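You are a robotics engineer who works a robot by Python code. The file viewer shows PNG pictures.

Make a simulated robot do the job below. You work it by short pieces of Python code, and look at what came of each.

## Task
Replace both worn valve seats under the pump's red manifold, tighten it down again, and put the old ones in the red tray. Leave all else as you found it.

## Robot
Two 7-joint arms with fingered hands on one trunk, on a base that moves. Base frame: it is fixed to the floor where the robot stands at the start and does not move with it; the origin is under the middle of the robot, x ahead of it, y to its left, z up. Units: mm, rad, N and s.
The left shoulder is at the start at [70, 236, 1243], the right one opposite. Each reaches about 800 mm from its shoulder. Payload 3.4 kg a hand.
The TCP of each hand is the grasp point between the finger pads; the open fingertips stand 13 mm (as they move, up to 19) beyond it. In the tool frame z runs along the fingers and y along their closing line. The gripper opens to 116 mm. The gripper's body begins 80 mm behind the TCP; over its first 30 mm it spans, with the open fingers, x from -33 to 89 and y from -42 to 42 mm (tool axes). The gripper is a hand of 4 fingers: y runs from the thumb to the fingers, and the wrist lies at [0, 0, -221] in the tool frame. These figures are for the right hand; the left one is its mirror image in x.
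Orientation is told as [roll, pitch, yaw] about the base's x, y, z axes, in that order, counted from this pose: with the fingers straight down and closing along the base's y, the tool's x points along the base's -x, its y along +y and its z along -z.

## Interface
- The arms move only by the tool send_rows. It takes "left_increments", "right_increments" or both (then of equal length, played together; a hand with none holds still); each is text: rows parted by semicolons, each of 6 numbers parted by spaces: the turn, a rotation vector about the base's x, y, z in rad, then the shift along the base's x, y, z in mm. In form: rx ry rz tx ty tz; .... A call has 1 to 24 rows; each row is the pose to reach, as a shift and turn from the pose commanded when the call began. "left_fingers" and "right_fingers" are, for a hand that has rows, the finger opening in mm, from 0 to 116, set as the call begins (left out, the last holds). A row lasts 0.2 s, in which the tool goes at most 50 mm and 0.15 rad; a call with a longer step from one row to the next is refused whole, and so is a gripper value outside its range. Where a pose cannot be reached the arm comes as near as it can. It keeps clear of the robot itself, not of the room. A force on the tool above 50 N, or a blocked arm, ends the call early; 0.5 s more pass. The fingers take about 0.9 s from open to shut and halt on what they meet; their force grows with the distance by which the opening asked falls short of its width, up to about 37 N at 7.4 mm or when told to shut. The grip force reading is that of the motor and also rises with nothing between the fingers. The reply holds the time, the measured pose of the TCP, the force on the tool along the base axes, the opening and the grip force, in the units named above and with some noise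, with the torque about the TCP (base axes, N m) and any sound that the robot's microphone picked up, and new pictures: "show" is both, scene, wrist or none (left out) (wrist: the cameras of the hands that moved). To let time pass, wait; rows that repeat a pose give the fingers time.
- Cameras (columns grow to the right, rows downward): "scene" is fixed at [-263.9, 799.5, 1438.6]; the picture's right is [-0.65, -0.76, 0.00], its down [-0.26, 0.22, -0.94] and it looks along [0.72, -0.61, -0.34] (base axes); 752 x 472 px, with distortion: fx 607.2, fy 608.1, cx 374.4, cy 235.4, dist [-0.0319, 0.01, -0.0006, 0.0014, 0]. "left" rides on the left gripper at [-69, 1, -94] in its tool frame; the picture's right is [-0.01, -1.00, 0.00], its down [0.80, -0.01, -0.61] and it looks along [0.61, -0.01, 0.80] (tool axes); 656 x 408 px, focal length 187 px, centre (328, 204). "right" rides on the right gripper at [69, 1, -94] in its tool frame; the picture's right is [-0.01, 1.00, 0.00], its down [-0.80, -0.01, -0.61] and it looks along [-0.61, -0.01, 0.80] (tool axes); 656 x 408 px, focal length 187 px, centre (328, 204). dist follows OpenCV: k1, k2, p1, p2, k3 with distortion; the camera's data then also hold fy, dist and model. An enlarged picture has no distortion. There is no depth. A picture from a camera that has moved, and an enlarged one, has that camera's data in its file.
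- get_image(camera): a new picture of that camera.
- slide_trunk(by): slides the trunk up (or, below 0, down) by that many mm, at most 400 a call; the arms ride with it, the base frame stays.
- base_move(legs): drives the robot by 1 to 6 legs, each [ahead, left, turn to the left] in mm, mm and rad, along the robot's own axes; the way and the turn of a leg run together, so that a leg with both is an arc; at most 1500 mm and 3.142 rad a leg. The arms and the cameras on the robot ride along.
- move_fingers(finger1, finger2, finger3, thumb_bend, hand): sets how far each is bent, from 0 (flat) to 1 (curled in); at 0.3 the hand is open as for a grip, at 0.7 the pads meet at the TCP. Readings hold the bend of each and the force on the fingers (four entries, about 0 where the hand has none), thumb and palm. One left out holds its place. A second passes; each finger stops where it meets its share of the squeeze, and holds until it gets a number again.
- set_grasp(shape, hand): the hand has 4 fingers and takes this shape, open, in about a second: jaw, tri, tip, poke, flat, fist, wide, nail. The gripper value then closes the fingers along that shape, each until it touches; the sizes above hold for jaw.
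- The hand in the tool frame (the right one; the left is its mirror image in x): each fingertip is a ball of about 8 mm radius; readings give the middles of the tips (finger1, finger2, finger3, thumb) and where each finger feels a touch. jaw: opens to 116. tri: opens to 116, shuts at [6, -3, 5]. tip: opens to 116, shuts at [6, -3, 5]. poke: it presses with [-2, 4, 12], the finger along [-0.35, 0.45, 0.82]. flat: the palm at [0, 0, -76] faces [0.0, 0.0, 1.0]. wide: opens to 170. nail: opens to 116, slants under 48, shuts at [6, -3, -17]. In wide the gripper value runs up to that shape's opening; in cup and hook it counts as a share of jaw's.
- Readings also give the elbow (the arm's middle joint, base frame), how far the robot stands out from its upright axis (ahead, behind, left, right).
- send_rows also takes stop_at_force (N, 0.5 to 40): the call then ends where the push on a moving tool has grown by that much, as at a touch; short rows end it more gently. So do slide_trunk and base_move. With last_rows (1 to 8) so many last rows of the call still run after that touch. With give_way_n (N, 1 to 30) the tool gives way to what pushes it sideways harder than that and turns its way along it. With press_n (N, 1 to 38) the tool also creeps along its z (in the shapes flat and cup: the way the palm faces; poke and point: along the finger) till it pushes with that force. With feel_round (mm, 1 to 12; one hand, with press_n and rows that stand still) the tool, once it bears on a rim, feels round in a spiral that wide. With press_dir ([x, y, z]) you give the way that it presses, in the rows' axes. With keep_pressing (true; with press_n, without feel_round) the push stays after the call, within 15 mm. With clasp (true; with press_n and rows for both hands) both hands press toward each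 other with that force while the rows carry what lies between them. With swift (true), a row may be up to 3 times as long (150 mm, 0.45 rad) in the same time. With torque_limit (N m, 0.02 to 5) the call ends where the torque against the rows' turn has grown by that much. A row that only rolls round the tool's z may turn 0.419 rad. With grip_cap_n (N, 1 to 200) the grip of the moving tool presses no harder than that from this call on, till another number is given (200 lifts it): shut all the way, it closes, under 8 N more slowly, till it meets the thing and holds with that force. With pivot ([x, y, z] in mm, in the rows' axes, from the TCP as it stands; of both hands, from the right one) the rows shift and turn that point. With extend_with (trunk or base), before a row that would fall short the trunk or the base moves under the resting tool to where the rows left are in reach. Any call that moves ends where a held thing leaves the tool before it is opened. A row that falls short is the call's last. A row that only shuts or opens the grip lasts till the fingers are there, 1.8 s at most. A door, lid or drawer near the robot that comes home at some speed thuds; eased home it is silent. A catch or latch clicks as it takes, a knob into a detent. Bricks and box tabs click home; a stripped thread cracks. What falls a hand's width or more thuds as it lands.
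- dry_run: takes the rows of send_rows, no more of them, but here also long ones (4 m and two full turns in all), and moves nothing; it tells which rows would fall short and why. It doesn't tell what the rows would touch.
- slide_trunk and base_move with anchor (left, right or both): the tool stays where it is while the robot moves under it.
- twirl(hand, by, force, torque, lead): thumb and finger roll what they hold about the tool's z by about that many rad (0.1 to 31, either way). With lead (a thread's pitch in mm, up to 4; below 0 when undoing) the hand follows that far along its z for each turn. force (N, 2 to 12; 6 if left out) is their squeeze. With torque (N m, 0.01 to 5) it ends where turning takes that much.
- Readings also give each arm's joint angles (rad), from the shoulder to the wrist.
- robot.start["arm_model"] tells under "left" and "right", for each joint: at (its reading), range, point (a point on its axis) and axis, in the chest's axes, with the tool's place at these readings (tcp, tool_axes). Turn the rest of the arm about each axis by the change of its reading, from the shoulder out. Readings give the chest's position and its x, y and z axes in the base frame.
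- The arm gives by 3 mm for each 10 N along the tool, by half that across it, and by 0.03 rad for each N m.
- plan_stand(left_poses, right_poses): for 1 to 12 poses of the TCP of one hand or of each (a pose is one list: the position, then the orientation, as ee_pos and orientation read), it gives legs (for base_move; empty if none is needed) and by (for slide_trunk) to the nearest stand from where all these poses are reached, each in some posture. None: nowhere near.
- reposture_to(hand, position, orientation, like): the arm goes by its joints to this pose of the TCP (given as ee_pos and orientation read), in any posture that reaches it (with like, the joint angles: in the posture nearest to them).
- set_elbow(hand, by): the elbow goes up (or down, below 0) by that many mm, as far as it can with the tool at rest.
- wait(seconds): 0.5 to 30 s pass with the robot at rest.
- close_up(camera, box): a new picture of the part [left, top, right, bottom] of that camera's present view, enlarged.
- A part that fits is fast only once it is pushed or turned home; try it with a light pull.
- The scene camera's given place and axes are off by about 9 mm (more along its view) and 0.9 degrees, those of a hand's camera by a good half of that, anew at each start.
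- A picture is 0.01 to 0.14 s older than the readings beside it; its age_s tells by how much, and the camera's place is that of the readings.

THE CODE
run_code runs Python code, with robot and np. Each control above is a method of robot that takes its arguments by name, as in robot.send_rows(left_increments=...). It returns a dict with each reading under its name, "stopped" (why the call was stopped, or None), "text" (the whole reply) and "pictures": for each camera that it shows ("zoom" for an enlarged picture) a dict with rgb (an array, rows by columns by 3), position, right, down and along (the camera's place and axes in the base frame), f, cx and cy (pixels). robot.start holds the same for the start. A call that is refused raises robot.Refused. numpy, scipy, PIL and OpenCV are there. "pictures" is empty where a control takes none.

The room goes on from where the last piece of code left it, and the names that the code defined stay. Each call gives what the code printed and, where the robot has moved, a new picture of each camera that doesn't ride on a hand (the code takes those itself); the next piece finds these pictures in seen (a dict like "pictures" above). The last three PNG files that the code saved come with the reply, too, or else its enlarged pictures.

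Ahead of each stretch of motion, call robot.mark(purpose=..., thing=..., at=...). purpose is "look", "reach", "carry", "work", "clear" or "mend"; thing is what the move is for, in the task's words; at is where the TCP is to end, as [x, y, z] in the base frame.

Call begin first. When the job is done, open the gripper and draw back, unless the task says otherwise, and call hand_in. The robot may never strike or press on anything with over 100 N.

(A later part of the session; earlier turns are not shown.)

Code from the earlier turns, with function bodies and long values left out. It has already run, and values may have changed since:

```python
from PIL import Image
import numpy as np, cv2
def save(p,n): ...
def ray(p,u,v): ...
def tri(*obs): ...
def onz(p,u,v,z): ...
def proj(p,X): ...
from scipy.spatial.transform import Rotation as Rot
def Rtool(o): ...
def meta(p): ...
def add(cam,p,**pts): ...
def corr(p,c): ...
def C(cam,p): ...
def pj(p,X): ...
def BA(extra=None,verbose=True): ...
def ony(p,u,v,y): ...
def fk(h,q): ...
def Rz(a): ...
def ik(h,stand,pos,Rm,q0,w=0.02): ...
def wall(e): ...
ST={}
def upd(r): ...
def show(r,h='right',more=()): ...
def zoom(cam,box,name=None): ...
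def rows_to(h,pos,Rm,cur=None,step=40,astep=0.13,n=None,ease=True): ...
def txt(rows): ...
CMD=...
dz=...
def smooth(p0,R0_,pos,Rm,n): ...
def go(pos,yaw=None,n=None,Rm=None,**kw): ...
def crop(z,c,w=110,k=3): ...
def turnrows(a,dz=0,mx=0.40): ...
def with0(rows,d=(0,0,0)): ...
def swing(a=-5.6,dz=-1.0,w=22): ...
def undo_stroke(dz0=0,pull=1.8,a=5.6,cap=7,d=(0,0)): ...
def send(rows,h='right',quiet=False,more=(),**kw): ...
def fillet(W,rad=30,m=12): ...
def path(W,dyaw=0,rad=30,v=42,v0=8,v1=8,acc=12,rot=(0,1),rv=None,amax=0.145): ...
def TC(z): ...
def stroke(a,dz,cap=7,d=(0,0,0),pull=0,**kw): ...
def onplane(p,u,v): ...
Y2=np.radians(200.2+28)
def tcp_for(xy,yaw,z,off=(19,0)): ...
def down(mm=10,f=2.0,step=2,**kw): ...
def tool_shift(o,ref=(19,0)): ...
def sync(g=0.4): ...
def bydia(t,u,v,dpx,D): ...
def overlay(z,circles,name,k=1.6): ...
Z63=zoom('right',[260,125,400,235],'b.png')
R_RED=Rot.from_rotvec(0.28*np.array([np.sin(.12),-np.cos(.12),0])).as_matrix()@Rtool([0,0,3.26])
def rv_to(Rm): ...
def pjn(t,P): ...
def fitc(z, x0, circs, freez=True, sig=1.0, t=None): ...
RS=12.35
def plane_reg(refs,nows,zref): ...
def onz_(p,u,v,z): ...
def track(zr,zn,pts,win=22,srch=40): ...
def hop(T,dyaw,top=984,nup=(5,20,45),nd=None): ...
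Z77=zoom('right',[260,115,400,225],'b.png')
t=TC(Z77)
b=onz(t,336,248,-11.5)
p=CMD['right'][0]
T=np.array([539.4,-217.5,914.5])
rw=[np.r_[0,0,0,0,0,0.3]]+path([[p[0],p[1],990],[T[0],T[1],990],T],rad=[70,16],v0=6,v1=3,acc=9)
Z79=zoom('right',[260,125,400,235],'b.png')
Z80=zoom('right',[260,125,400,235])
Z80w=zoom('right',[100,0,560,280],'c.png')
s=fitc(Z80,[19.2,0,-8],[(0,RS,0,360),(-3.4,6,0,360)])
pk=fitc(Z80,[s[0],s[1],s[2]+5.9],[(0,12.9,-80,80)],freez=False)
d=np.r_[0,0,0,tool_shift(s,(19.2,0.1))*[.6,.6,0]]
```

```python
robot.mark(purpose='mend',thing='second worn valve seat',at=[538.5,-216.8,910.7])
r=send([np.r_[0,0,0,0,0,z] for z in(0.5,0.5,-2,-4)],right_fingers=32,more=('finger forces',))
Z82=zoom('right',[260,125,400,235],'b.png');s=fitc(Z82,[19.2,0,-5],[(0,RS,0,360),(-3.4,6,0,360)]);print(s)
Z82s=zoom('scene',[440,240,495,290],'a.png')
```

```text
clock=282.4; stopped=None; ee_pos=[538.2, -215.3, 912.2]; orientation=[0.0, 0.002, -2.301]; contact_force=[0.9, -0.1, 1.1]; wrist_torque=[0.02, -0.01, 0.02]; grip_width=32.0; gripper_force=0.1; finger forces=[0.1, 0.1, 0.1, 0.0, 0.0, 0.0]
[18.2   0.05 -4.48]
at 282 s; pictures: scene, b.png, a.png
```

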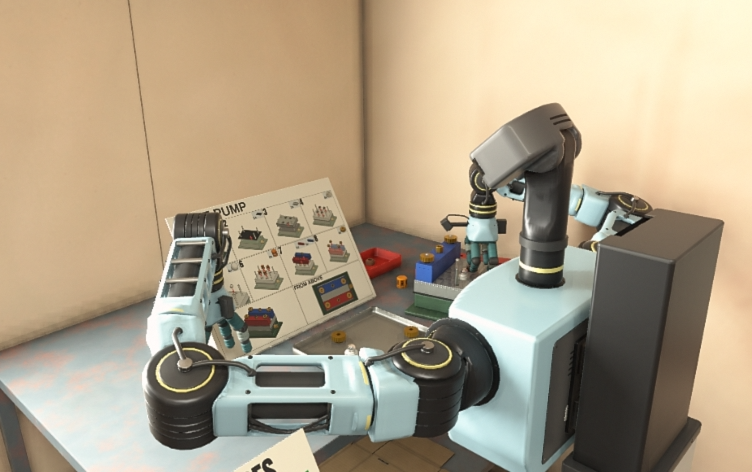

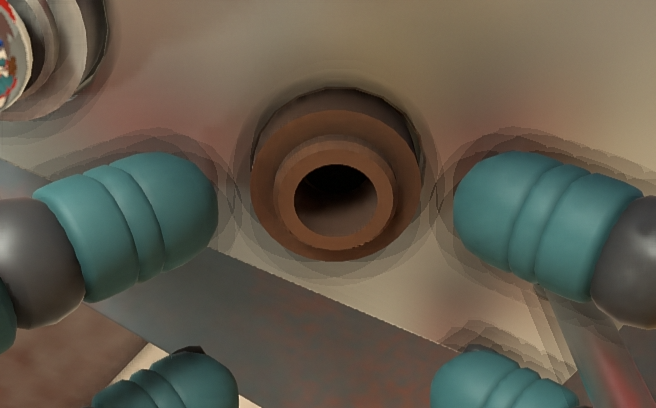

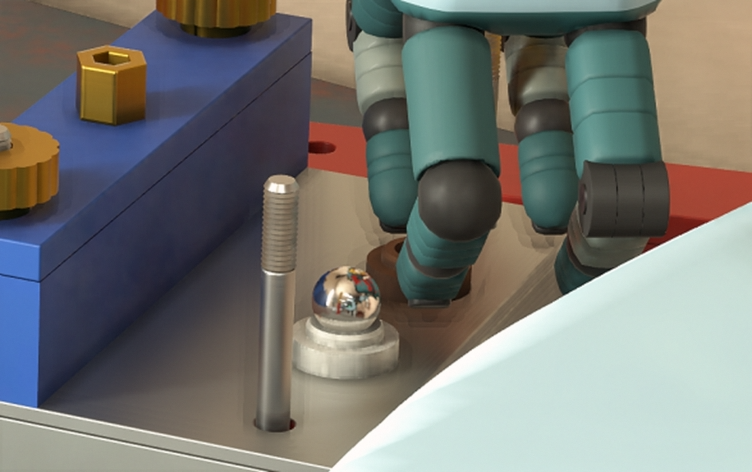

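```python
d=np.r_[0,0,0,tool_shift(s,(18.8,0.1))*[.6,.6,0]+[0,0,-0.8]]
r=send([d]*6,right_fingers=0,grip_cap_n=5,more=('finger forces','fingertips','touch','mean force'))
Z83=zoom('right',[260,125,400,235],'b.png');print(fitc(Z83,[18.8,0,-5.3],[(0,RS,-50,50),(-3.4,6,0,360)]))
```

```text
clock=284.3; stopped=None; ee_pos=[537.5, -215.4, 911.9]; orientation=[0.002, 0.002, -2.301]; contact_force=[1.2, 0.2, 2.0]; wrist_torque=[-0.01, -0.05, 0.0]; grip_width=9.4; gripper_force=5.1; finger forces=[5.4, 0.0, 0.0, 0.0, 4.3, 0.0]; fingertips=[[18.6, 16.9, -17.8], [-18.8, 6.0, -18.9], [-19.2, -7.0, -19.3], [18.9, -13.8, -18.0]]; touch=[[17.2, 13.5, -10.0], None, None, [16.6, -11.7, -9.2]]; mean force=[1.23, 0.3, 1.74]
[17.09  0.9  -3.79]
at 284 s; pictures: scene, b.png
```

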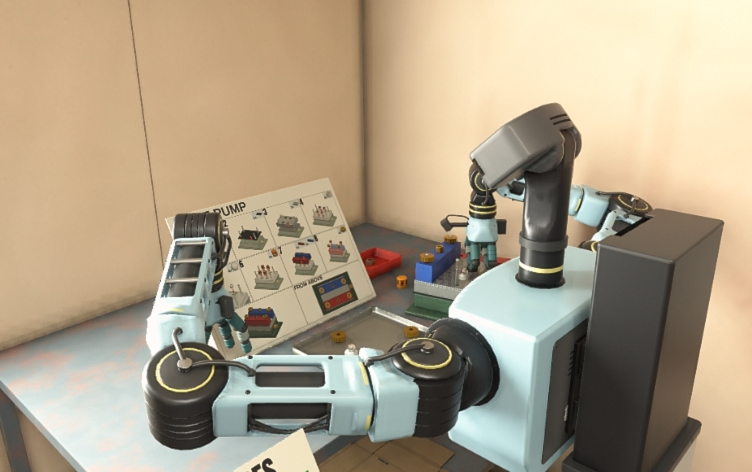

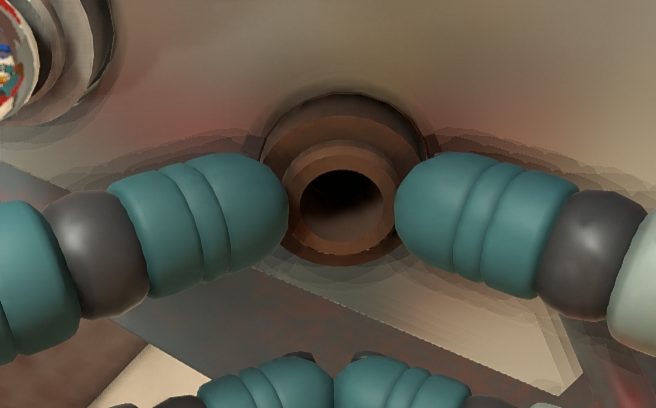

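```python
d=np.r_[0,0,0,tool_shift((17.6,0.6),(18.7,0.1))*[.5,.5,0]+[0,0,-1.7]]
r=send([np.zeros(6),d],right_fingers=25,more=('finger forces','fingertips'))
Z84=zoom('right',[260,125,400,235]);print(fitc(Z84,[18.5,0,-5.8],[(0,RS,-50,50),(0,RS,130,230),(-3.4,6,0,360)]))
r=send([np.zeros(6)]*4,right_fingers=0,grip_cap_n=5,more=('finger forces','fingertips','touch','mean force'))
Z85=zoom('right',[260,125,400,235],'b.png');print(fitc(Z85,[18.5,0,-5.5],[(0,RS,-50,50),(0,RS,140,220),(-3.4,6,0,360)]))
```

```text
clock=285.7; stopped=None; ee_pos=[539.1, -217.2, 909.4]; orientation=[0.0, 0.002, -2.299]; contact_force=[0.0, 0.1, 0.0]; wrist_torque=[-0.01, -0.02, -0.03]; grip_width=25.5; gripper_force=0.0; finger forces=[0.1, 0.1, 0.0, 0.1, 0.0, 0.0]; fingertips=[[18.3, 19.5, -17.4], [-19.3, 20.1, -17.4], [-19.0, -20.4, -16.5], [19.3, -20.3, -17.7]]
[18.99  0.07 -6.57]
clock=287.3; stopped=None; ee_pos=[539.0, -217.0, 909.9]; orientation=[0.0, 0.002, -2.299]; contact_force=[0.0, -0.1, 2.6]; wrist_torque=[0.01, -0.01, 0.02]; grip_width=12.1; gripper_force=5.0; finger forces=[2.0, 0.1, 0.1, 0.0, 2.2, 0.0]; fingertips=[[18.5, 15.1, -18.7], [-19.1, 6.5, -18.7], [-19.3, -6.4, -18.7], [19.2, -14.7, -18.3]]; touch=[[19.1, 12.7, -11.6], None, None, [18.0, -12.3, -12.4]]; mean force=[0.13, -0.1, 0.55]
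[19.23  0.19 -6.21]
at 287 s; pictures: scene, b.png
```

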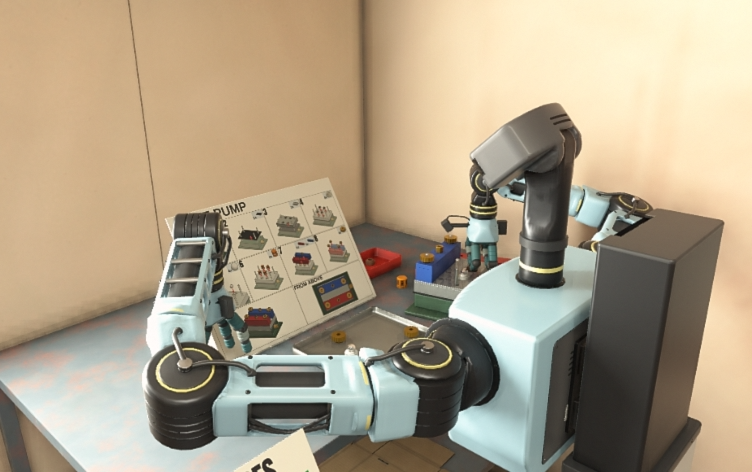

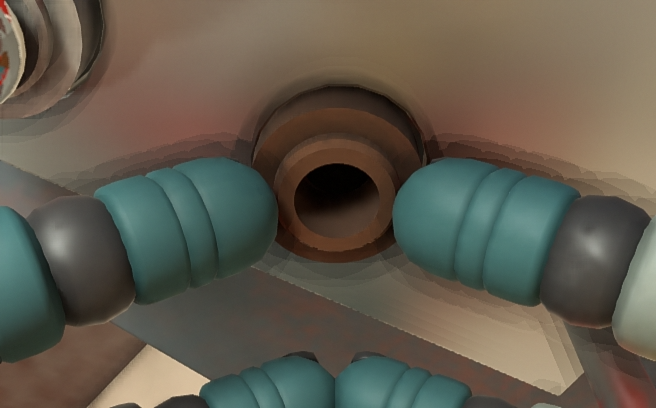

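```python
robot.mark(purpose='carry',thing='second worn valve seat, to the red tray',at=[845,-143,851])
r=send([np.r_[0,0,0,0,0,z] for z in(0.5,1.2,2,3,4.5,6.5,9)],more=('finger forces','fingertips','touch'))
Z86=zoom('right',[260,125,400,235],'b.png');print(fitc(Z86,[19,0,-5.5],[(0,RS,-50,50),(0,RS,140,220),(-3.4,6,0,360)]),'first seat as carried',fitc(Z63,[19,0,-5.1],[(0,RS,-50,50),(0,RS,140,220),(-3.4,6,0,360)]))
Z86s=zoom('scene',[440,240,495,290],'a.png')
```

```text
clock=289.3; stopped=None; ee_pos=[538.0, -217.1, 918.6]; orientation=[0.0, 0.002, -2.299]; contact_force=[0.1, -0.9, 0.2]; wrist_torque=[-0.01, -0.02, -0.01]; grip_width=10.9; gripper_force=4.7; finger forces=[2.9, 0.1, 0.1, 0.0, 2.9, 0.0]; fingertips=[[18.5, 15.1, -18.7], [-19.0, 6.5, -18.5], [-18.8, -5.0, -18.5], [19.2, -14.7, -18.3]]; touch=[[19.3, 12.2, -10.6], None, None, [18.1, -13.6, -9.6]]
[18.71 -0.25 -4.46] first seat as carried [19.3   0.14 -5.1 ]
at 289 s; pictures: scene, b.png, a.png
```

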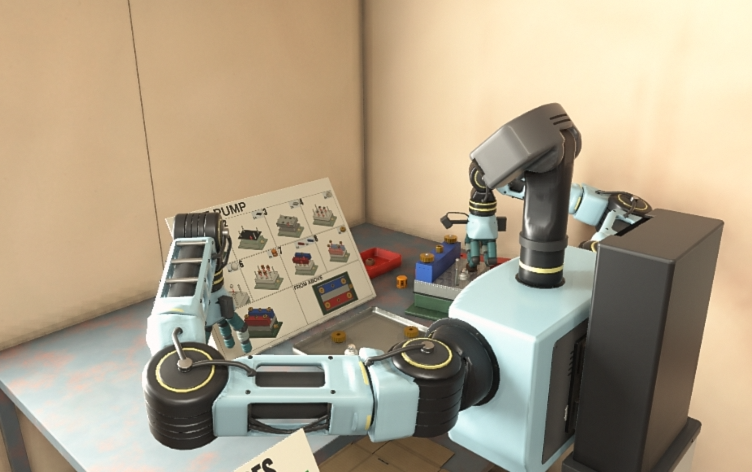

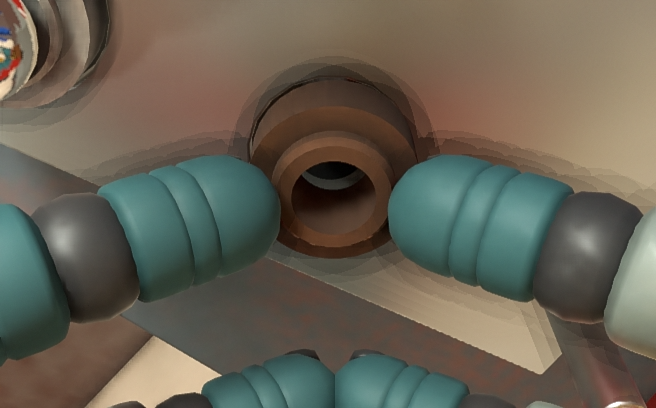

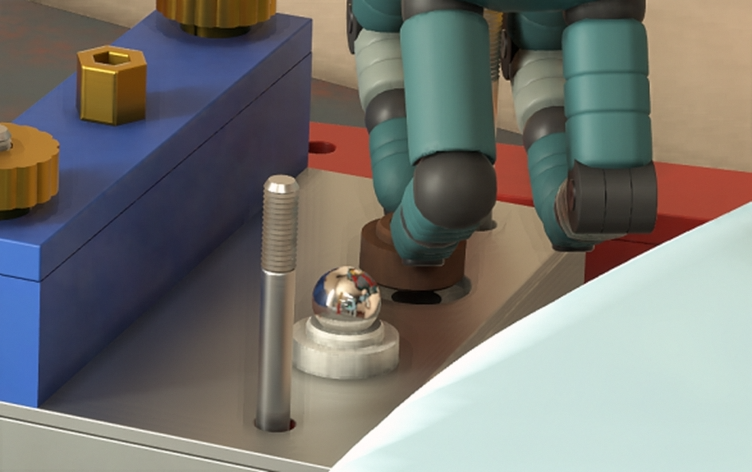

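```python
sync(0.7);p=CMD['right'][0]
rw=path([[p[0],p[1],996],[700,-170,996],[845,-144,915],[845,-144,862]],rv=rv_to(R_RED),rad=[16,60,30],v=36,v0=5,v1=5,acc=7,rot=(0.28,0.8));print(len(rw))
d=robot.dry_run(right_increments=txt(rw));print(d['text'].split('\n')[0]);assert 'every row' in d['text']
r=send(rw,more=('finger forces','touch','elbow'))
Z87=zoom('right',[180,60,490,290],'c.png')
assert r['stopped'] is None and r['right_finger forces'][0]>1
sync(0.6);dz=850.5-CMD['right'][0][2]
r=send([np.r_[0,0,0,0,0,dz*b] for b in(.3,.7,1)],stop_at_force=2,more=('finger forces',))
robot.mark(purpose='clear',thing='second worn valve seat',at=[845,-144,900])
r=send([np.zeros(6)]*2,right_fingers=32,more=('finger forces',))
Z88=zoom('right',[180,60,490,290],'b.png');Z88p=zoom('scene',[440,240,495,290],'a.png')
```

```text
18
every row is in reach
clock=292.1; stopped=stopped in row 12 (right hand): the held thing left the tool; the commanded pose is now the measured one; ee_pos=[721.0, -167.9, 983.4]; orientation=[0.016, 0.143, -2.684]; contact_force=[1.6, 0.2, 0.2]; wrist_torque=[0.04, 0.01, -0.03]; grip_width=0.3; gripper_force=0.1; finger forces=[0.0, 0.0, 0.0, 0.0, 0.1, 0.0]; touch=None; elbow=[427.3, -295.6, 1102.2]
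   >> ['heard: thud', 'stopped in row 12 (right hand): the held thing left the tool; the commanded pose is now the measured one']
Traceback (most recent call last):
  File "code104", line 6, in <module>
    assert r['stopped'] is None and r['right_finger forces'][0]>1
           ^^^^^^^^^^^^^^^^^^^^^^^^^^^^^^^^^^^^^^^^^^^^^^^^^^^^^^
AssertionError
at 292 s; pictures: scene, c.png
```

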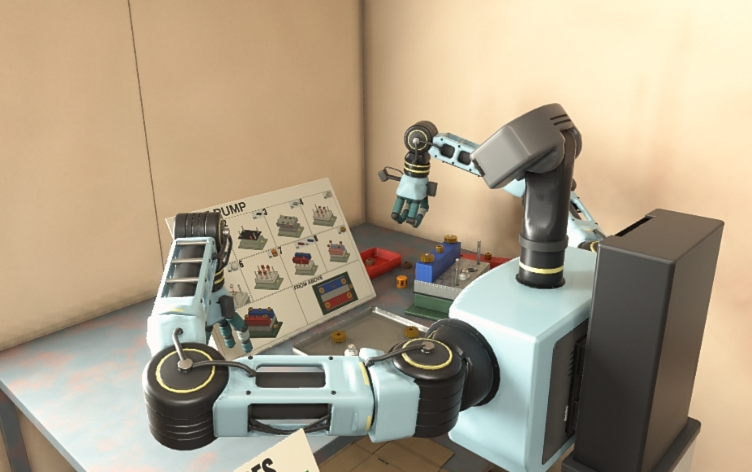

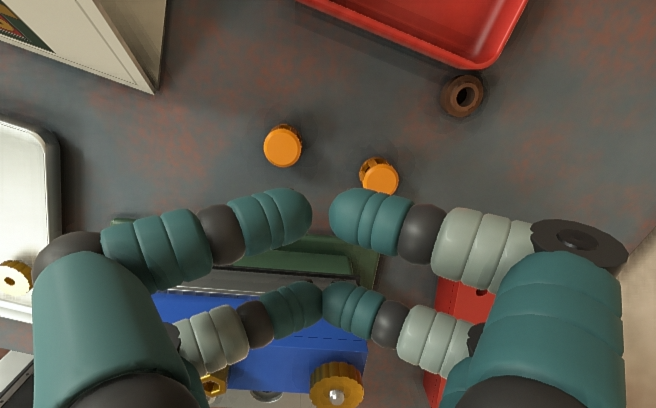

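```python
Z89=zoom('right',[345,80,435,145],'a.png')
Z90=zoom('right',[285,115,385,185],'b.png')
Z90s=zoom('scene',[375,240,435,295],'c.png')
print(ST['right_ee_pos'],ST['right_orientation'])
```

```text
[721.0, -167.9, 983.4] [0.016, 0.143, -2.684]
at 292 s; pictures: a.png, b.png, c.png
```

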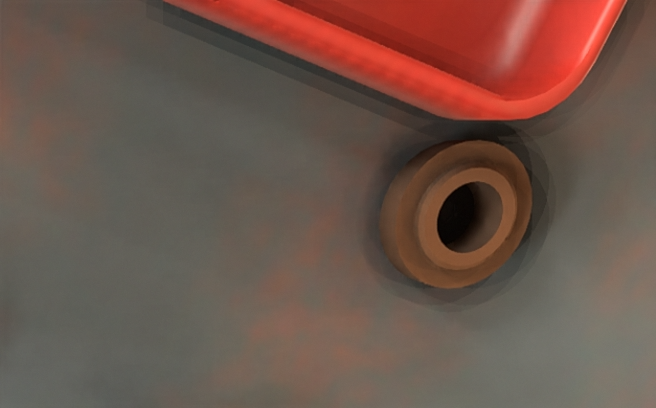

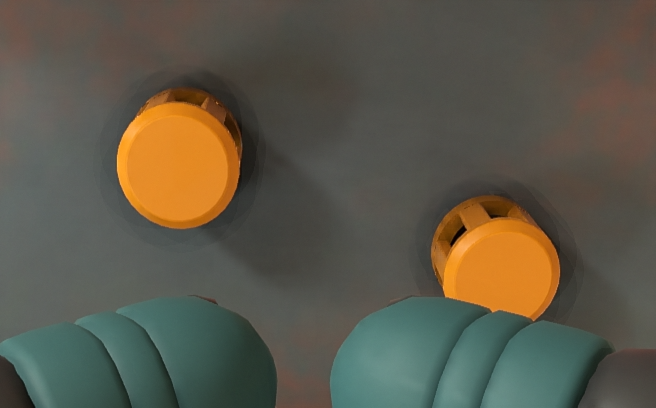

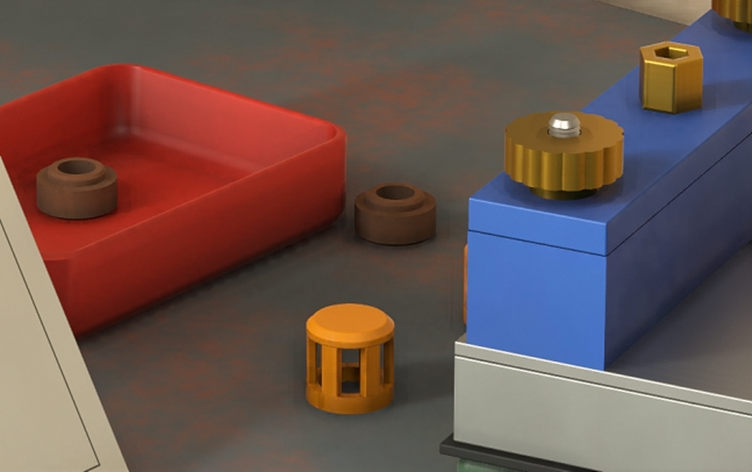

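```python
c=C('right',Z89);cs=C('scene',Z90s)
print('seat',tri((c,468,217),(cs,395,193)),onz(c,468,217,847.5),onz(cs,395,193,847.5))
print('tray corner',[onz(c,u,v,865) for u,v in((200,10),(450,117),(520,120),(580,80),(620,10))])
c=C('right',Z90);print('cages',onz(c,178,166,857.5),onz(c,501,277,857.5),onz(cs,350,321,857.5))
print('old seat 1',onz(cs,77,167,851))
```

```text
seat (array([ 795.3, -238.7,  847.8]), [0.3, 0.3]) [ 795.6 -238.6  847.5] [ 795.8 -239.6  847.5]
tray corner [array([ 798.7, -174.4,  865. ]), array([ 804.1, -219.3,  865. ]), array([ 808.8, -230. ,  865. ]), array([ 817.6, -235.1,  865. ]), array([ 827.8, -234.3,  865. ])]
cages [ 716.3 -144.   857.5] [ 725.  -215.2  857.5] [ 717.  -145.2  857.5]
old seat 1 [ 871.3 -176.5  851. ]
at 292 s; pictures: none, as the robot has not moved
```

```python
S2=np.array([795.5,-238.8]);YS=3.35
T=tcp_for(S2,YS,886)
robot.mark(purpose='mend',thing='second worn valve seat, fallen on the table',at=[round(T[0],1),round(T[1],1),854])
r=robot.set_grasp(shape='tip',hand='right');show(r,'right')
sync(0.5);p=CMD['right'][0]
rw=path([[T[0],T[1],950],T],rv=rv_to(Rtool([0,0,YS])),rad=[40],v=30,v0=6,v1=4,acc=7,rot=(0,0.7));print(len(rw))
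d=robot.dry_run(right_increments=txt(rw+[rw[-1]-[0,0,0,0,0,34]]));print(d['text'].split('\n')[0]);assert 'every row' in d['text']
r=send(rw,right_fingers=33,more=('finger forces','elbow','joint angles'));sync();print(CMD['right'][0])
Z91=zoom('right',[220,60,440,260],'b.png');Z91s=zoom('scene',[375,215,455,295],'a.png')
s=fitc(Z91,[19,0,CMD['right'][0][2]-844],[(0,RS,0,360),(-3.4,6,0,360)]);print(s)
```

```text
clock=293.0; stopped=None; ee_pos=[720.7, -166.0, 983.1]; orientation=[0.016, 0.139, -2.685]; contact_force=[-0.7, 0.3, 0.2]; wrist_torque=[0.01, 0.02, -0.02]; grip_width=114.2; gripper_force=0.0
10
every row is in reach
clock=296.2; stopped=None; ee_pos=[777.2, -242.7, 885.0]; orientation=[-0.002, -0.002, -2.936]; contact_force=[0.4, 0.3, 0.3]; wrist_torque=[0.0, 0.0, 0.0]; grip_width=31.8; gripper_force=0.2; finger forces=[0.0, 0.0, 0.1, 0.1, 0.1, 0.0]; elbow=[476.3, -228.4, 1067.0]; joint angles=[1.738, 0.531, -1.653, 0.478, -1.504, 1.7, -1.744]
[ 777.02667686 -242.71868248  885.6       ]
[17.19 -0.11 42.51]
at 296 s; pictures: scene, b.png, a.png
```

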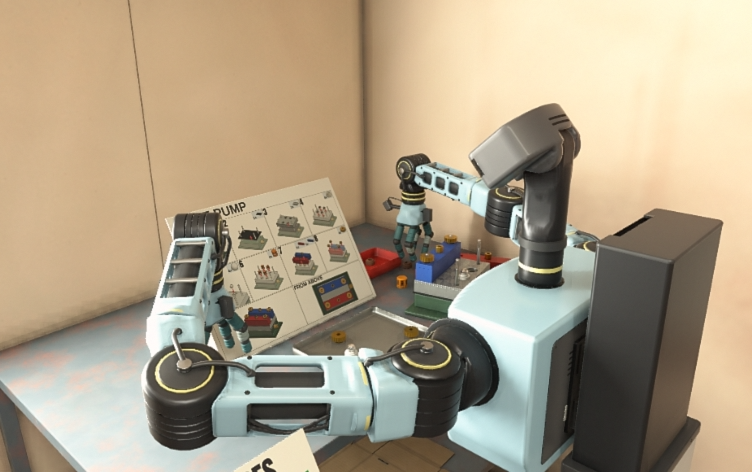

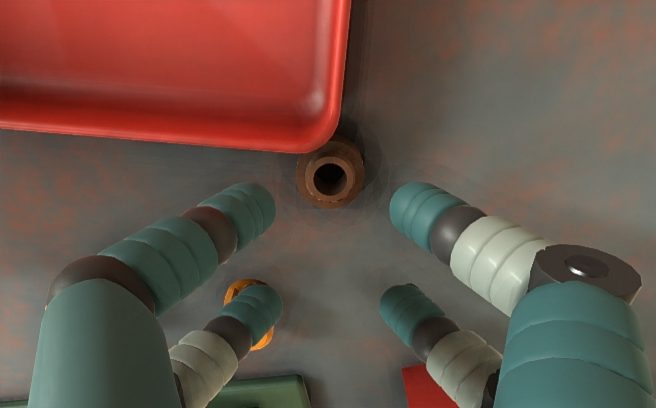

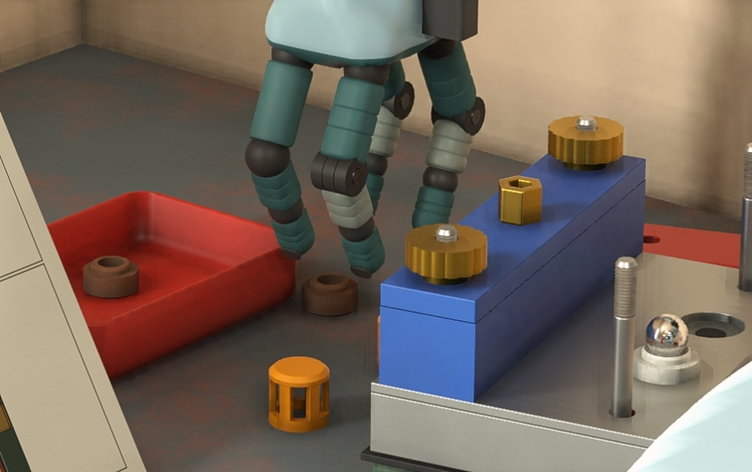

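```python
t=TC(Z91);print('rim',[onz(t,u,v,20.6) for u,v in((100,136),(200,146),(250,150),(300,153))],'cage',onz(t,251,318,28))
d=tool_shift(s,(19,0))*0.7
r=send([np.r_[0,0,0,d[0]*a,d[1]*a,-z] for a,z in((.6,4),(1,10),(1,18),(1,25),(1,29.5),(1,32))],stop_at_force=1.5,more=('finger forces','elbow'))
Z92=zoom('right',[250,110,410,220],'c.png');s=fitc(Z92,[19,0,10.5],[(0,RS,0,360),(-3.4,6,0,360)]);print(s)
assert abs(s[0]-19)<1.8 and abs(s[1])<2 and abs(s[2]-10.5)<2
d=np.r_[0,0,0,tool_shift(s,(19,0))*[.6,.6,0]+[0,0,(10.2-s[2])*0.7]]
r=send([d]*6,right_fingers=0,grip_cap_n=4,more=('finger forces','fingertips','touch'))
Z93=zoom('right',[250,110,410,220],'b.png');Z93s=zoom('scene',[375,240,435,295],'a.png')
```

```text
rim [array([ 37.2, -66.2,  20.6]), array([ 34.4, -38.1,  20.6]), array([ 33.2, -23.7,  20.6]), array([32.3, -9.1, 20.6])] cage [-38.4 -33.1  28. ]
clock=298.1; stopped=None; ee_pos=[775.9, -243.8, 854.5]; orientation=[-0.002, -0.002, -2.934]; contact_force=[-0.2, 0.2, 1.2]; wrist_torque=[0.02, 0.02, 0.02]; grip_width=31.8; gripper_force=0.1; finger forces=[0.0, 0.0, 0.0, 0.1, 0.3, 0.1]; elbow=[470.4, -239.2, 1052.9]
[19.96 -0.8  10.22]
clock=300.0; stopped=None; ee_pos=[775.7, -243.8, 854.7]; orientation=[0.0, -0.002, -2.936]; contact_force=[-0.5, -1.2, 1.2]; wrist_torque=[-0.01, 0.01, -0.03]; grip_width=10.8; gripper_force=4.5; finger forces=[6.4, 0.1, 0.0, 0.0, 5.0, 0.0]; fingertips=[[19.1, 19.1, 4.8], [-19.1, 6.8, 3.6], [-19.0, -5.0, 4.1], [18.9, -16.4, 5.8]]; touch=[[17.4, 16.1, 7.4], None, None, [19.3, -10.8, 4.5]]
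at 300 s; pictures: scene, c.png, b.png, a.png
```

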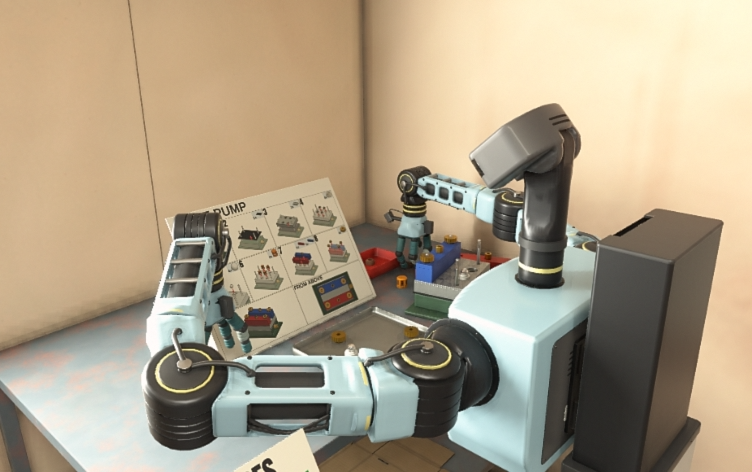

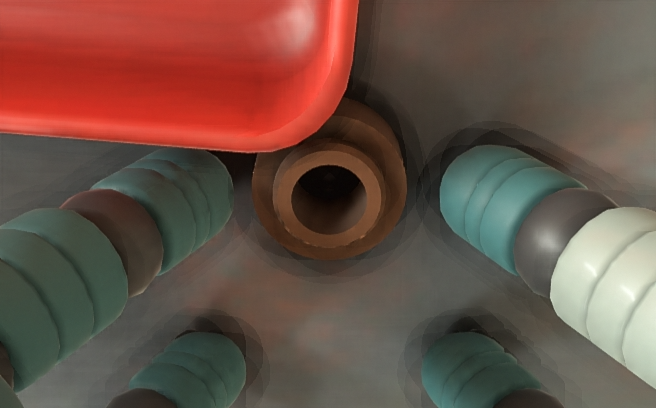

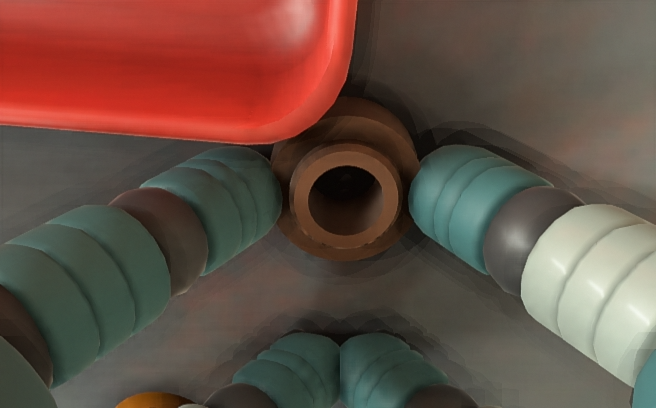

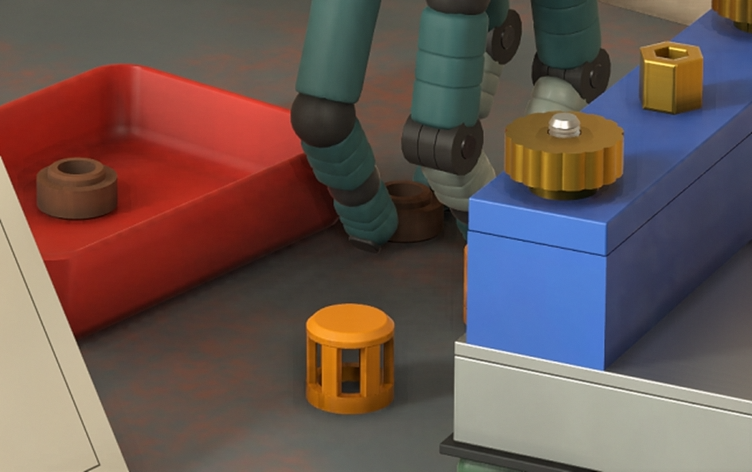

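```python
robot.mark(purpose='carry',thing='second worn valve seat, to the red tray',at=[839,-140,868])
sync(0.5);p=CMD['right'][0]
r=send([np.r_[0,0,0,-1,-0.7,2],np.r_[0,0,0,-2,-1.2,7]],more=('finger forces','touch'))
assert r['stopped'] is None and r['right_finger forces'][0]>2
R_RED2=Rot.from_rotvec(0.25*np.array([np.sin(.12),-np.cos(.12),0])).as_matrix()@Rtool([0,0,3.26])
p=CMD['right'][0]
rw=path([[p[0],p[1],912],[839,-140,912],[839,-140,869]],rv=rv_to(R_RED2),rad=[16,22],v=28,v0=8,v1=3,acc=7,rot=(0.2,0.55));print(len(rw))
d=robot.dry_run(right_increments=txt(rw));print(d['text'].split('\n')[0]);assert 'every row' in d['text']
r=send(rw,more=('finger forces','touch','elbow'))
Z94=zoom('right',[180,60,490,290],'c.png')
assert r['stopped'] is None and r['right_finger forces'][0]>1
robot.mark(purpose='clear',thing='second worn valve seat',at=[839,-140,900])
r=send([np.zeros(6)]*2,right_fingers=30,more=('finger forces',))
Z95=zoom('right',[180,60,490,290],'b.png');Z95p=zoom('scene',[440,240,495,290],'a.png')
```

```text
clock=300.8; stopped=None; ee_pos=[773.3, -243.6, 860.7]; orientation=[-0.002, -0.002, -2.934]; contact_force=[-0.1, -1.0, 0.2]; wrist_torque=[0.01, -0.01, 0.02]; grip_width=11.1; gripper_force=4.5; finger forces=[4.8, 0.0, 0.0, 0.1, 4.8, 0.1]; touch=[[18.1, 14.7, 5.2], None, None, [19.8, -10.0, 4.1]]
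11
every row is in reach
clock=303.4; stopped=None; ee_pos=[838.8, -138.4, 869.3]; orientation=[0.0, 0.243, -3.021]; contact_force=[0.8, -0.4, -0.4]; wrist_torque=[-0.01, -0.01, 0.01]; grip_width=11.1; gripper_force=4.2; finger forces=[4.8, 0.1, 0.1, 0.0, 4.9, 0.0]; touch=[[18.1, 13.9, 4.5], None, None, [19.0, -9.4, 5.9]]; elbow=[480.3, -196.5, 1061.1]
clock=304.7; stopped=None; ee_pos=[838.8, -138.6, 869.3]; orientation=[0.0, 0.243, -3.021]; contact_force=[0.1, -0.5, -0.5]; wrist_torque=[-0.01, 0.03, 0.0]; grip_width=29.0; gripper_force=0.1; finger forces=[0.1, 0.1, 0.1, 0.0, 0.1, 0.0]
at 305 s; pictures: scene, c.png, b.png, a.png
```

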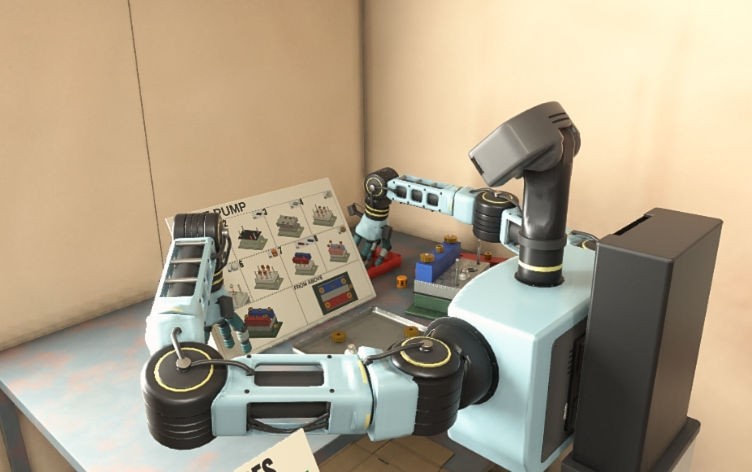

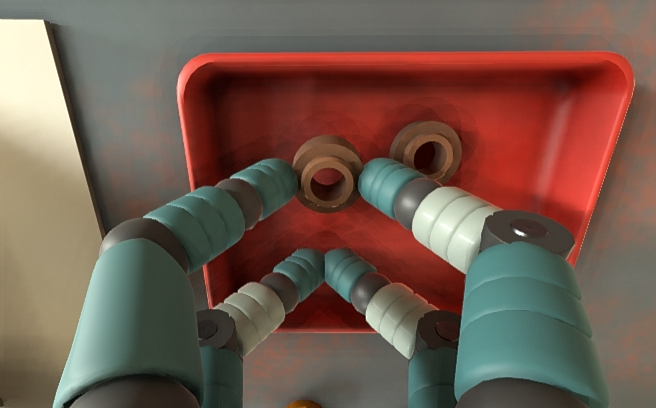

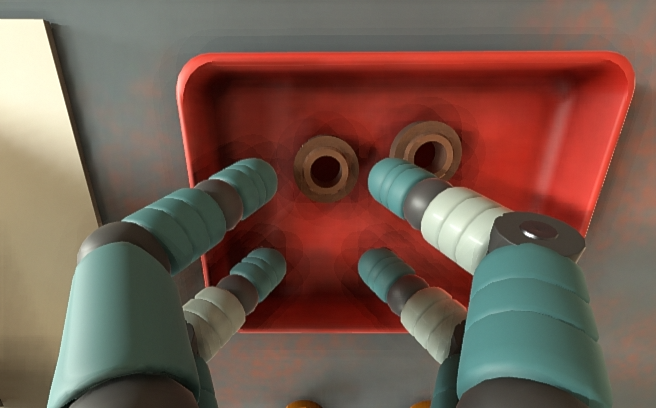

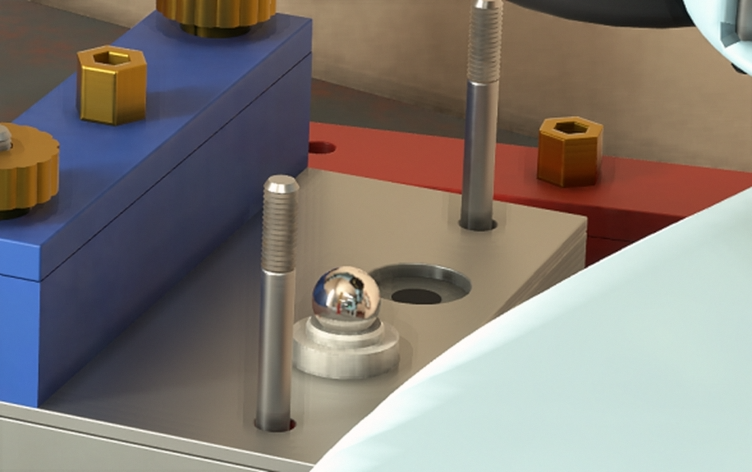

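```python
sync(0.6);p=CMD['right'][0];T=tcp_for((537.6,161.3),Y2,866)
robot.mark(purpose='reach',thing='second new valve seat',at=[round(T[0],1),round(T[1],1),860])
rw=path([[p[0]-8,p[1]-3,935],[700,-155,1010],[T[0],T[1],1008],T],rv=rv_to(Rtool([0,0,Y2])),rad=[35,60,70],v=44,v0=8,v1=3,acc=10,rot=(0.15,0.75));print(len(rw))
d=robot.dry_run(right_increments=txt(rw));print(d['text'].split('\n')[0]);assert 'every row' in d['text']
r=send(rw,more=('finger forces','joint angles')) if False else None
# the fingers open wider only once they are above the tray's rim
r=send(rw,right_fingers=33,more=('finger forces','joint angles'));sync();print(CMD['right'][0])
Z96=zoom('right',[250,110,410,220],'b.png');s=fitc(Z96,[19,0,CMD['right'][0][2]-849.2],[(0,RS,-120,120)]);print(s)
overlay(Z96,[(s[0],s[1],s[2],RS,(0,200,0)),(s[0],s[1],s[2]+9.2,RS,(0,0,255))],'c.png')
Z96s=zoom('scene',[360,235,440,295],'a.png')
```

```text
20
every row is in reach
clock=309.3; stopped=None; ee_pos=[525.7, 149.5, 864.3]; orientation=[-0.001, -0.003, -2.301]; contact_force=[-0.5, -0.5, 0.1]; wrist_torque=[-0.03, -0.01, 0.0]; grip_width=32.2; gripper_force=0.0; finger forces=[0.0, 0.1, 0.1, 0.1, 0.0, 0.1]; joint angles=[1.852, 0.262, -1.672, 1.726, -1.307, 1.506, -0.881]
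[525.24152984 148.0815736  865.32      ]
[18.07  2.01 23.91]
at 309 s; pictures: scene, b.png, c.png, a.png
```

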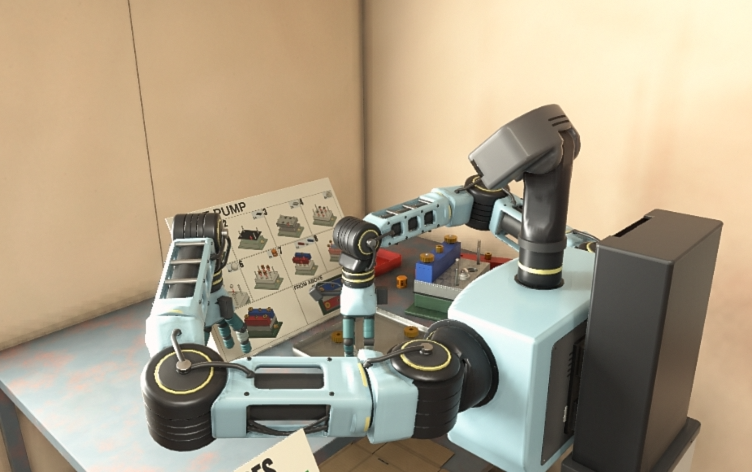

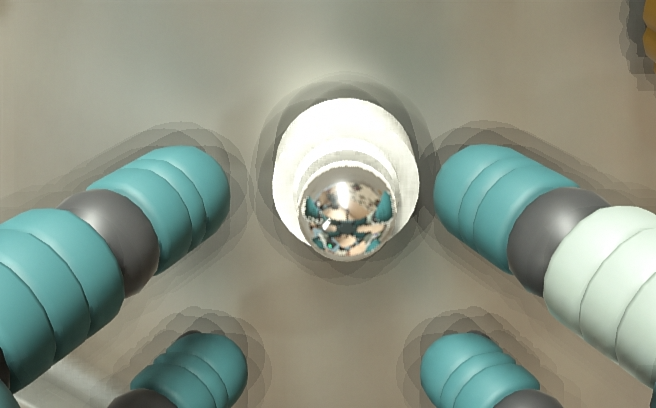

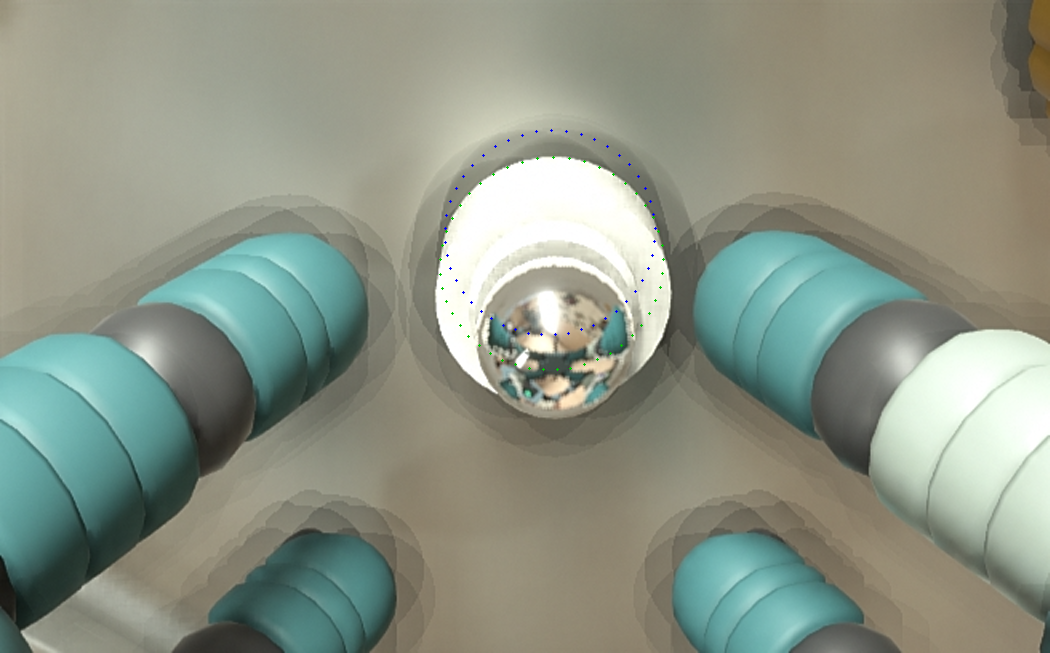

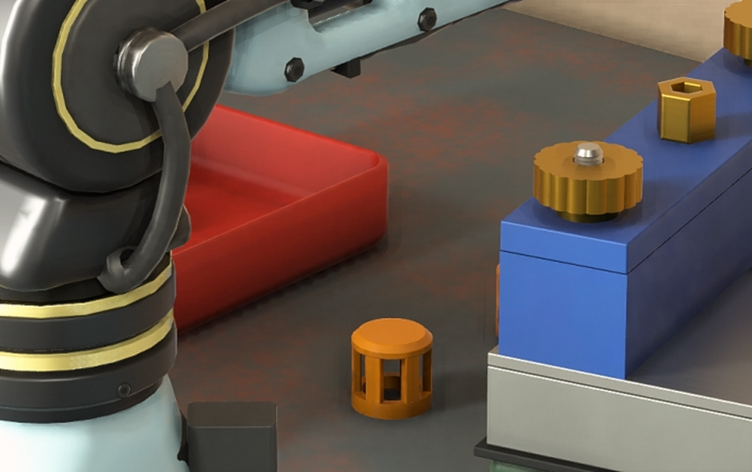

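```python
NEW=[(9.2,RS,-55,55),(0,RS,80,125),(0,RS,-125,-80)]
s=fitc(Z96,[18.2,2,15.5],NEW);print(s,bydia(TC(Z96),348,214,98,16))
assert 13<s[2]<17.5
d=tool_shift(s,(19,0.2))*[.7,.7,0];dz=11.0-s[2]
r=send([np.r_[0,0,0,d[0]*a,d[1]*a,dz*b] for a,b in((.7,.4),(1,.85),(1,1))],stop_at_force=2,more=('finger forces',))
Z97=zoom('right',[250,110,410,220],'c.png');s=fitc(Z97,[19,0.2,11],NEW);print('before closing',s)
assert abs(s[0]-19)<1.6 and abs(s[1])<2 and abs(s[2]-11)<2
d=np.r_[0,0,0,tool_shift(s,(19,0.2))*[.5,.5,0]+[0,0,(11-s[2])*0.6]]
r=send([d]*6,right_fingers=0,grip_cap_n=4,more=('finger forces','fingertips','touch'))
Z98=zoom('right',[250,110,410,220],'b.png')
```

```text
[17.79  2.03 15.71] [16.2  2.4  9.9]
clock=311.2; stopped=None; ee_pos=[526.2, 145.9, 860.6]; orientation=[-0.001, -0.003, -2.301]; contact_force=[0.3, -0.8, -0.2]; wrist_torque=[0.04, -0.02, -0.04]; grip_width=32.2; gripper_force=0.1; finger forces=[0.0, 0.1, 0.0, 0.0, 0.0, 0.0]
before closing [19.89 -1.25 12.  ]
clock=312.9; stopped=None; ee_pos=[524.8, 146.9, 859.7]; orientation=[-0.001, -0.003, -2.301]; contact_force=[0.4, 0.2, -0.5]; wrist_torque=[0.0, -0.02, -0.02]; grip_width=13.4; gripper_force=4.0; finger forces=[2.1, 0.0, 0.0, 0.0, 2.1, 0.0]; fingertips=[[18.7, 18.1, 5.4], [-19.0, 7.3, 4.3], [-18.6, -7.3, 5.0], [18.6, -19.0, 5.6]]; touch=[[18.4, 12.2, 5.8], None, None, [19.2, -12.3, 6.6]]
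at 313 s; pictures: scene, c.png, b.png
```

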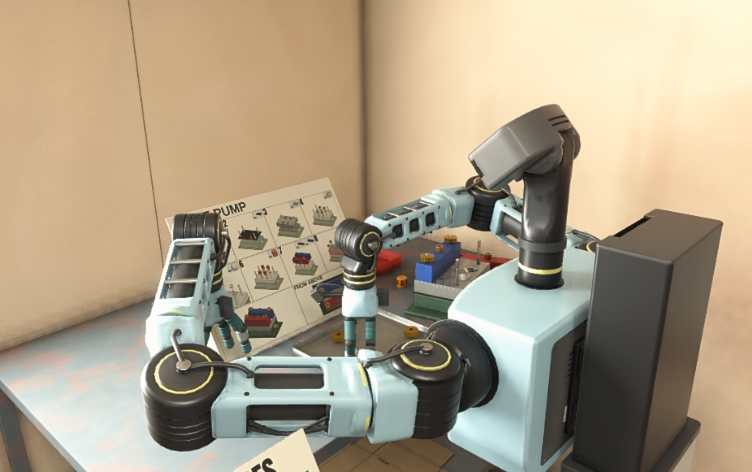

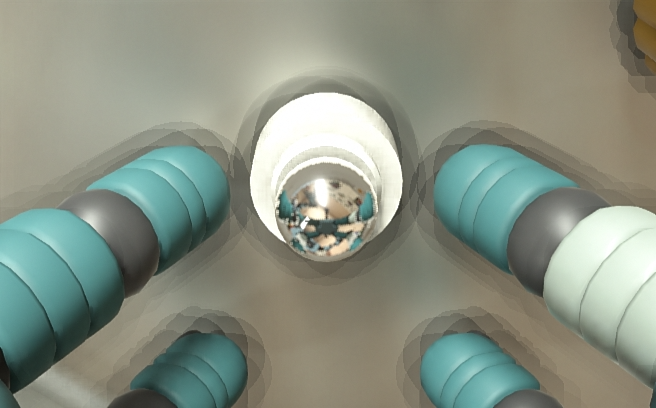

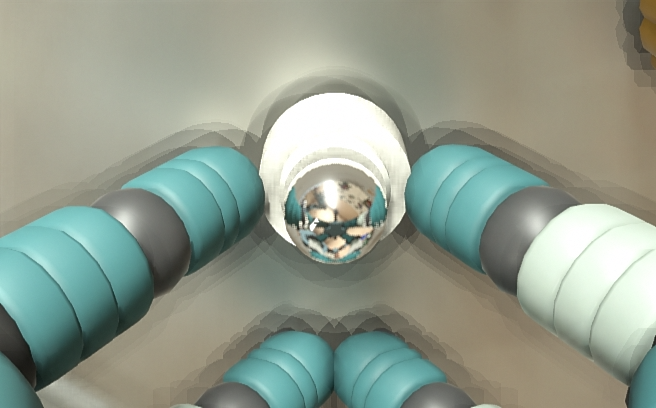

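```python
sync(0.5);p=CMD['right'][0];T=np.array([539.0,-217.4,940])
robot.mark(purpose='carry',thing='second new valve seat with its ball, to the second pocket',at=[539,-217.4,929.5])
rw=[np.zeros(6)]+path([[p[0],p[1],1012],[T[0],T[1],1012],T],rad=[70,16],v=36,v0=3,v1=3,acc=6);print(len(rw))
r=send(rw,more=('finger forces','touch'));sync();print(CMD['right'][0])
Z99=zoom('right',[250,110,410,220],'b.png');Z99w=zoom('right',[100,0,560,280],'c.png')
Z99s=zoom('scene',[440,240,495,290],'a.png')
```

```text
23
clock=318.5; stopped=None; ee_pos=[539.6, -219.8, 939.0]; orientation=[-0.001, -0.003, -2.301]; contact_force=[0.1, 0.3, -0.2]; wrist_torque=[-0.02, -0.02, 0.0]; grip_width=11.7; gripper_force=3.8; finger forces=[3.7, 0.0, 0.0, 0.0, 3.6, 0.1]; touch=[[17.8, 11.7, 6.1], None, None, [19.4, -11.8, 6.7]]
[ 539.24 -218.36  939.6 ]
at 318 s; pictures: scene, b.png, c.png, a.png
```

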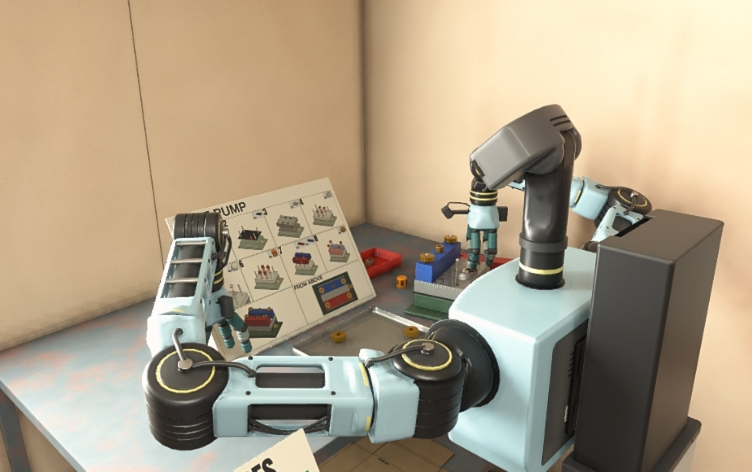

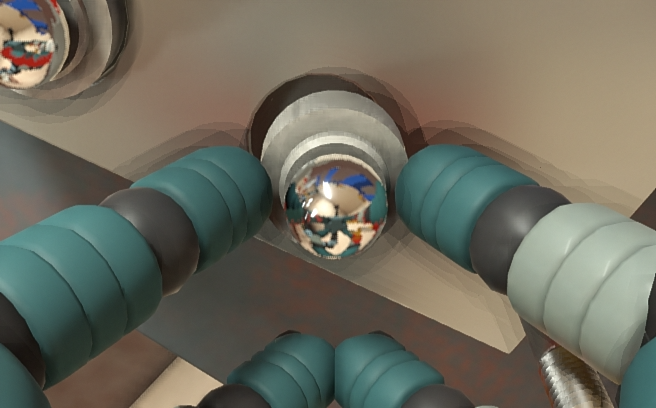

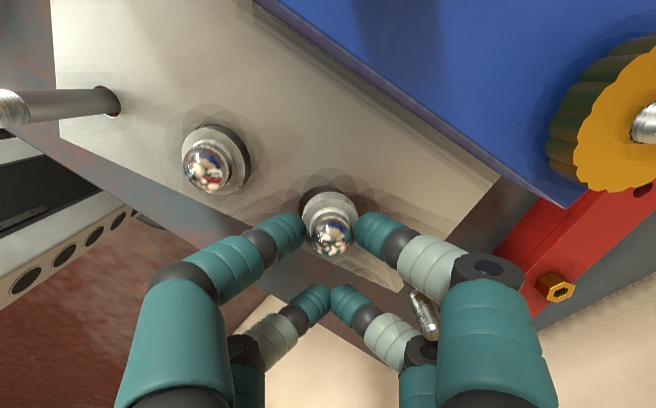

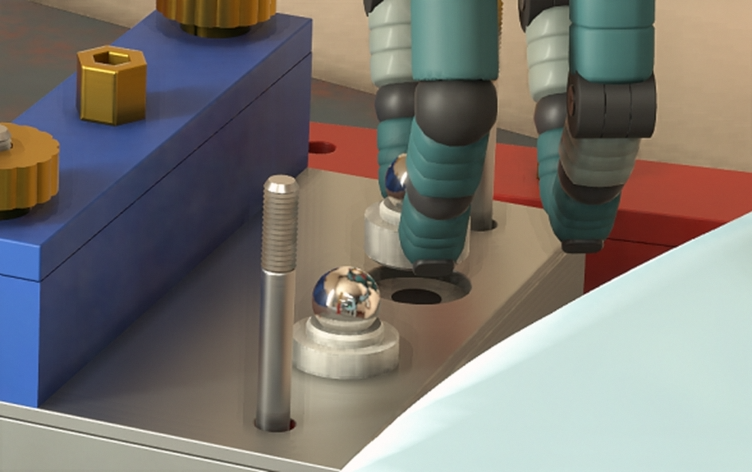

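```python
def cr(z,u,v,w=30,k=6):
    im=cv2.resize(cv2.getRectSubPix(z['rgb'],(2*w+1,2*w+1),(u,v)),None,fx=k,fy=k,interpolation=cv2.INTER_CUBIC);c=im.shape[0]//2
    cv2.drawMarker(im,(c,c),(0,255,0),cv2.MARKER_CROSS,14,1);return im
Image.fromarray(np.vstack([np.hstack([cr(Z80w,552,203),cr(Z80w,66,119)]),np.hstack([cr(Z99w,502,175),cr(Z99w,121,104)])])).save('a.png')
x,e=plane_reg([(Z80w,552,203),(Z80w,66,119)],[(Z99w,502,175),(Z99w,121,104)],-2.09);print(x,'pocket',x[:2]+[19.05,-0.35])
pk=fitc(Z99,[19.3,-1.8,x[2]],[(0,12.9,-85,45)],freez=False);print(pk)
h=fitc(Z99,[19.3,0.1,11.6],[(0,RS,-55,55),(9.2,RS,-40,40)],freez=False);print('held',h,onz(TC(Z99),336,207,11.6-8.7))
print(fitc(Z99,[19.3,0.1,11.6],[(0,RS,-55,55),(9.2,RS,-40,40),(-2.4,9,-70,70)]))
overlay(Z99,[(pk[0],pk[1],pk[2],12.9,(0,255,255)),(h[0],h[1],h[2],RS,(0,200,0)),(h[0],h[1],h[2]+9.2,RS,(0,0,255))],'b.png')
```

```text
[ 1.792 -1.879 28.48   0.005] pocket [20.842 -2.229]
[20.22 -2.12 28.48]
held [20.4  0.1 11.6] [20.8  0.3  2.9]
[19.65  0.1  14.18]
at 318 s; pictures: a.png, b.png
```

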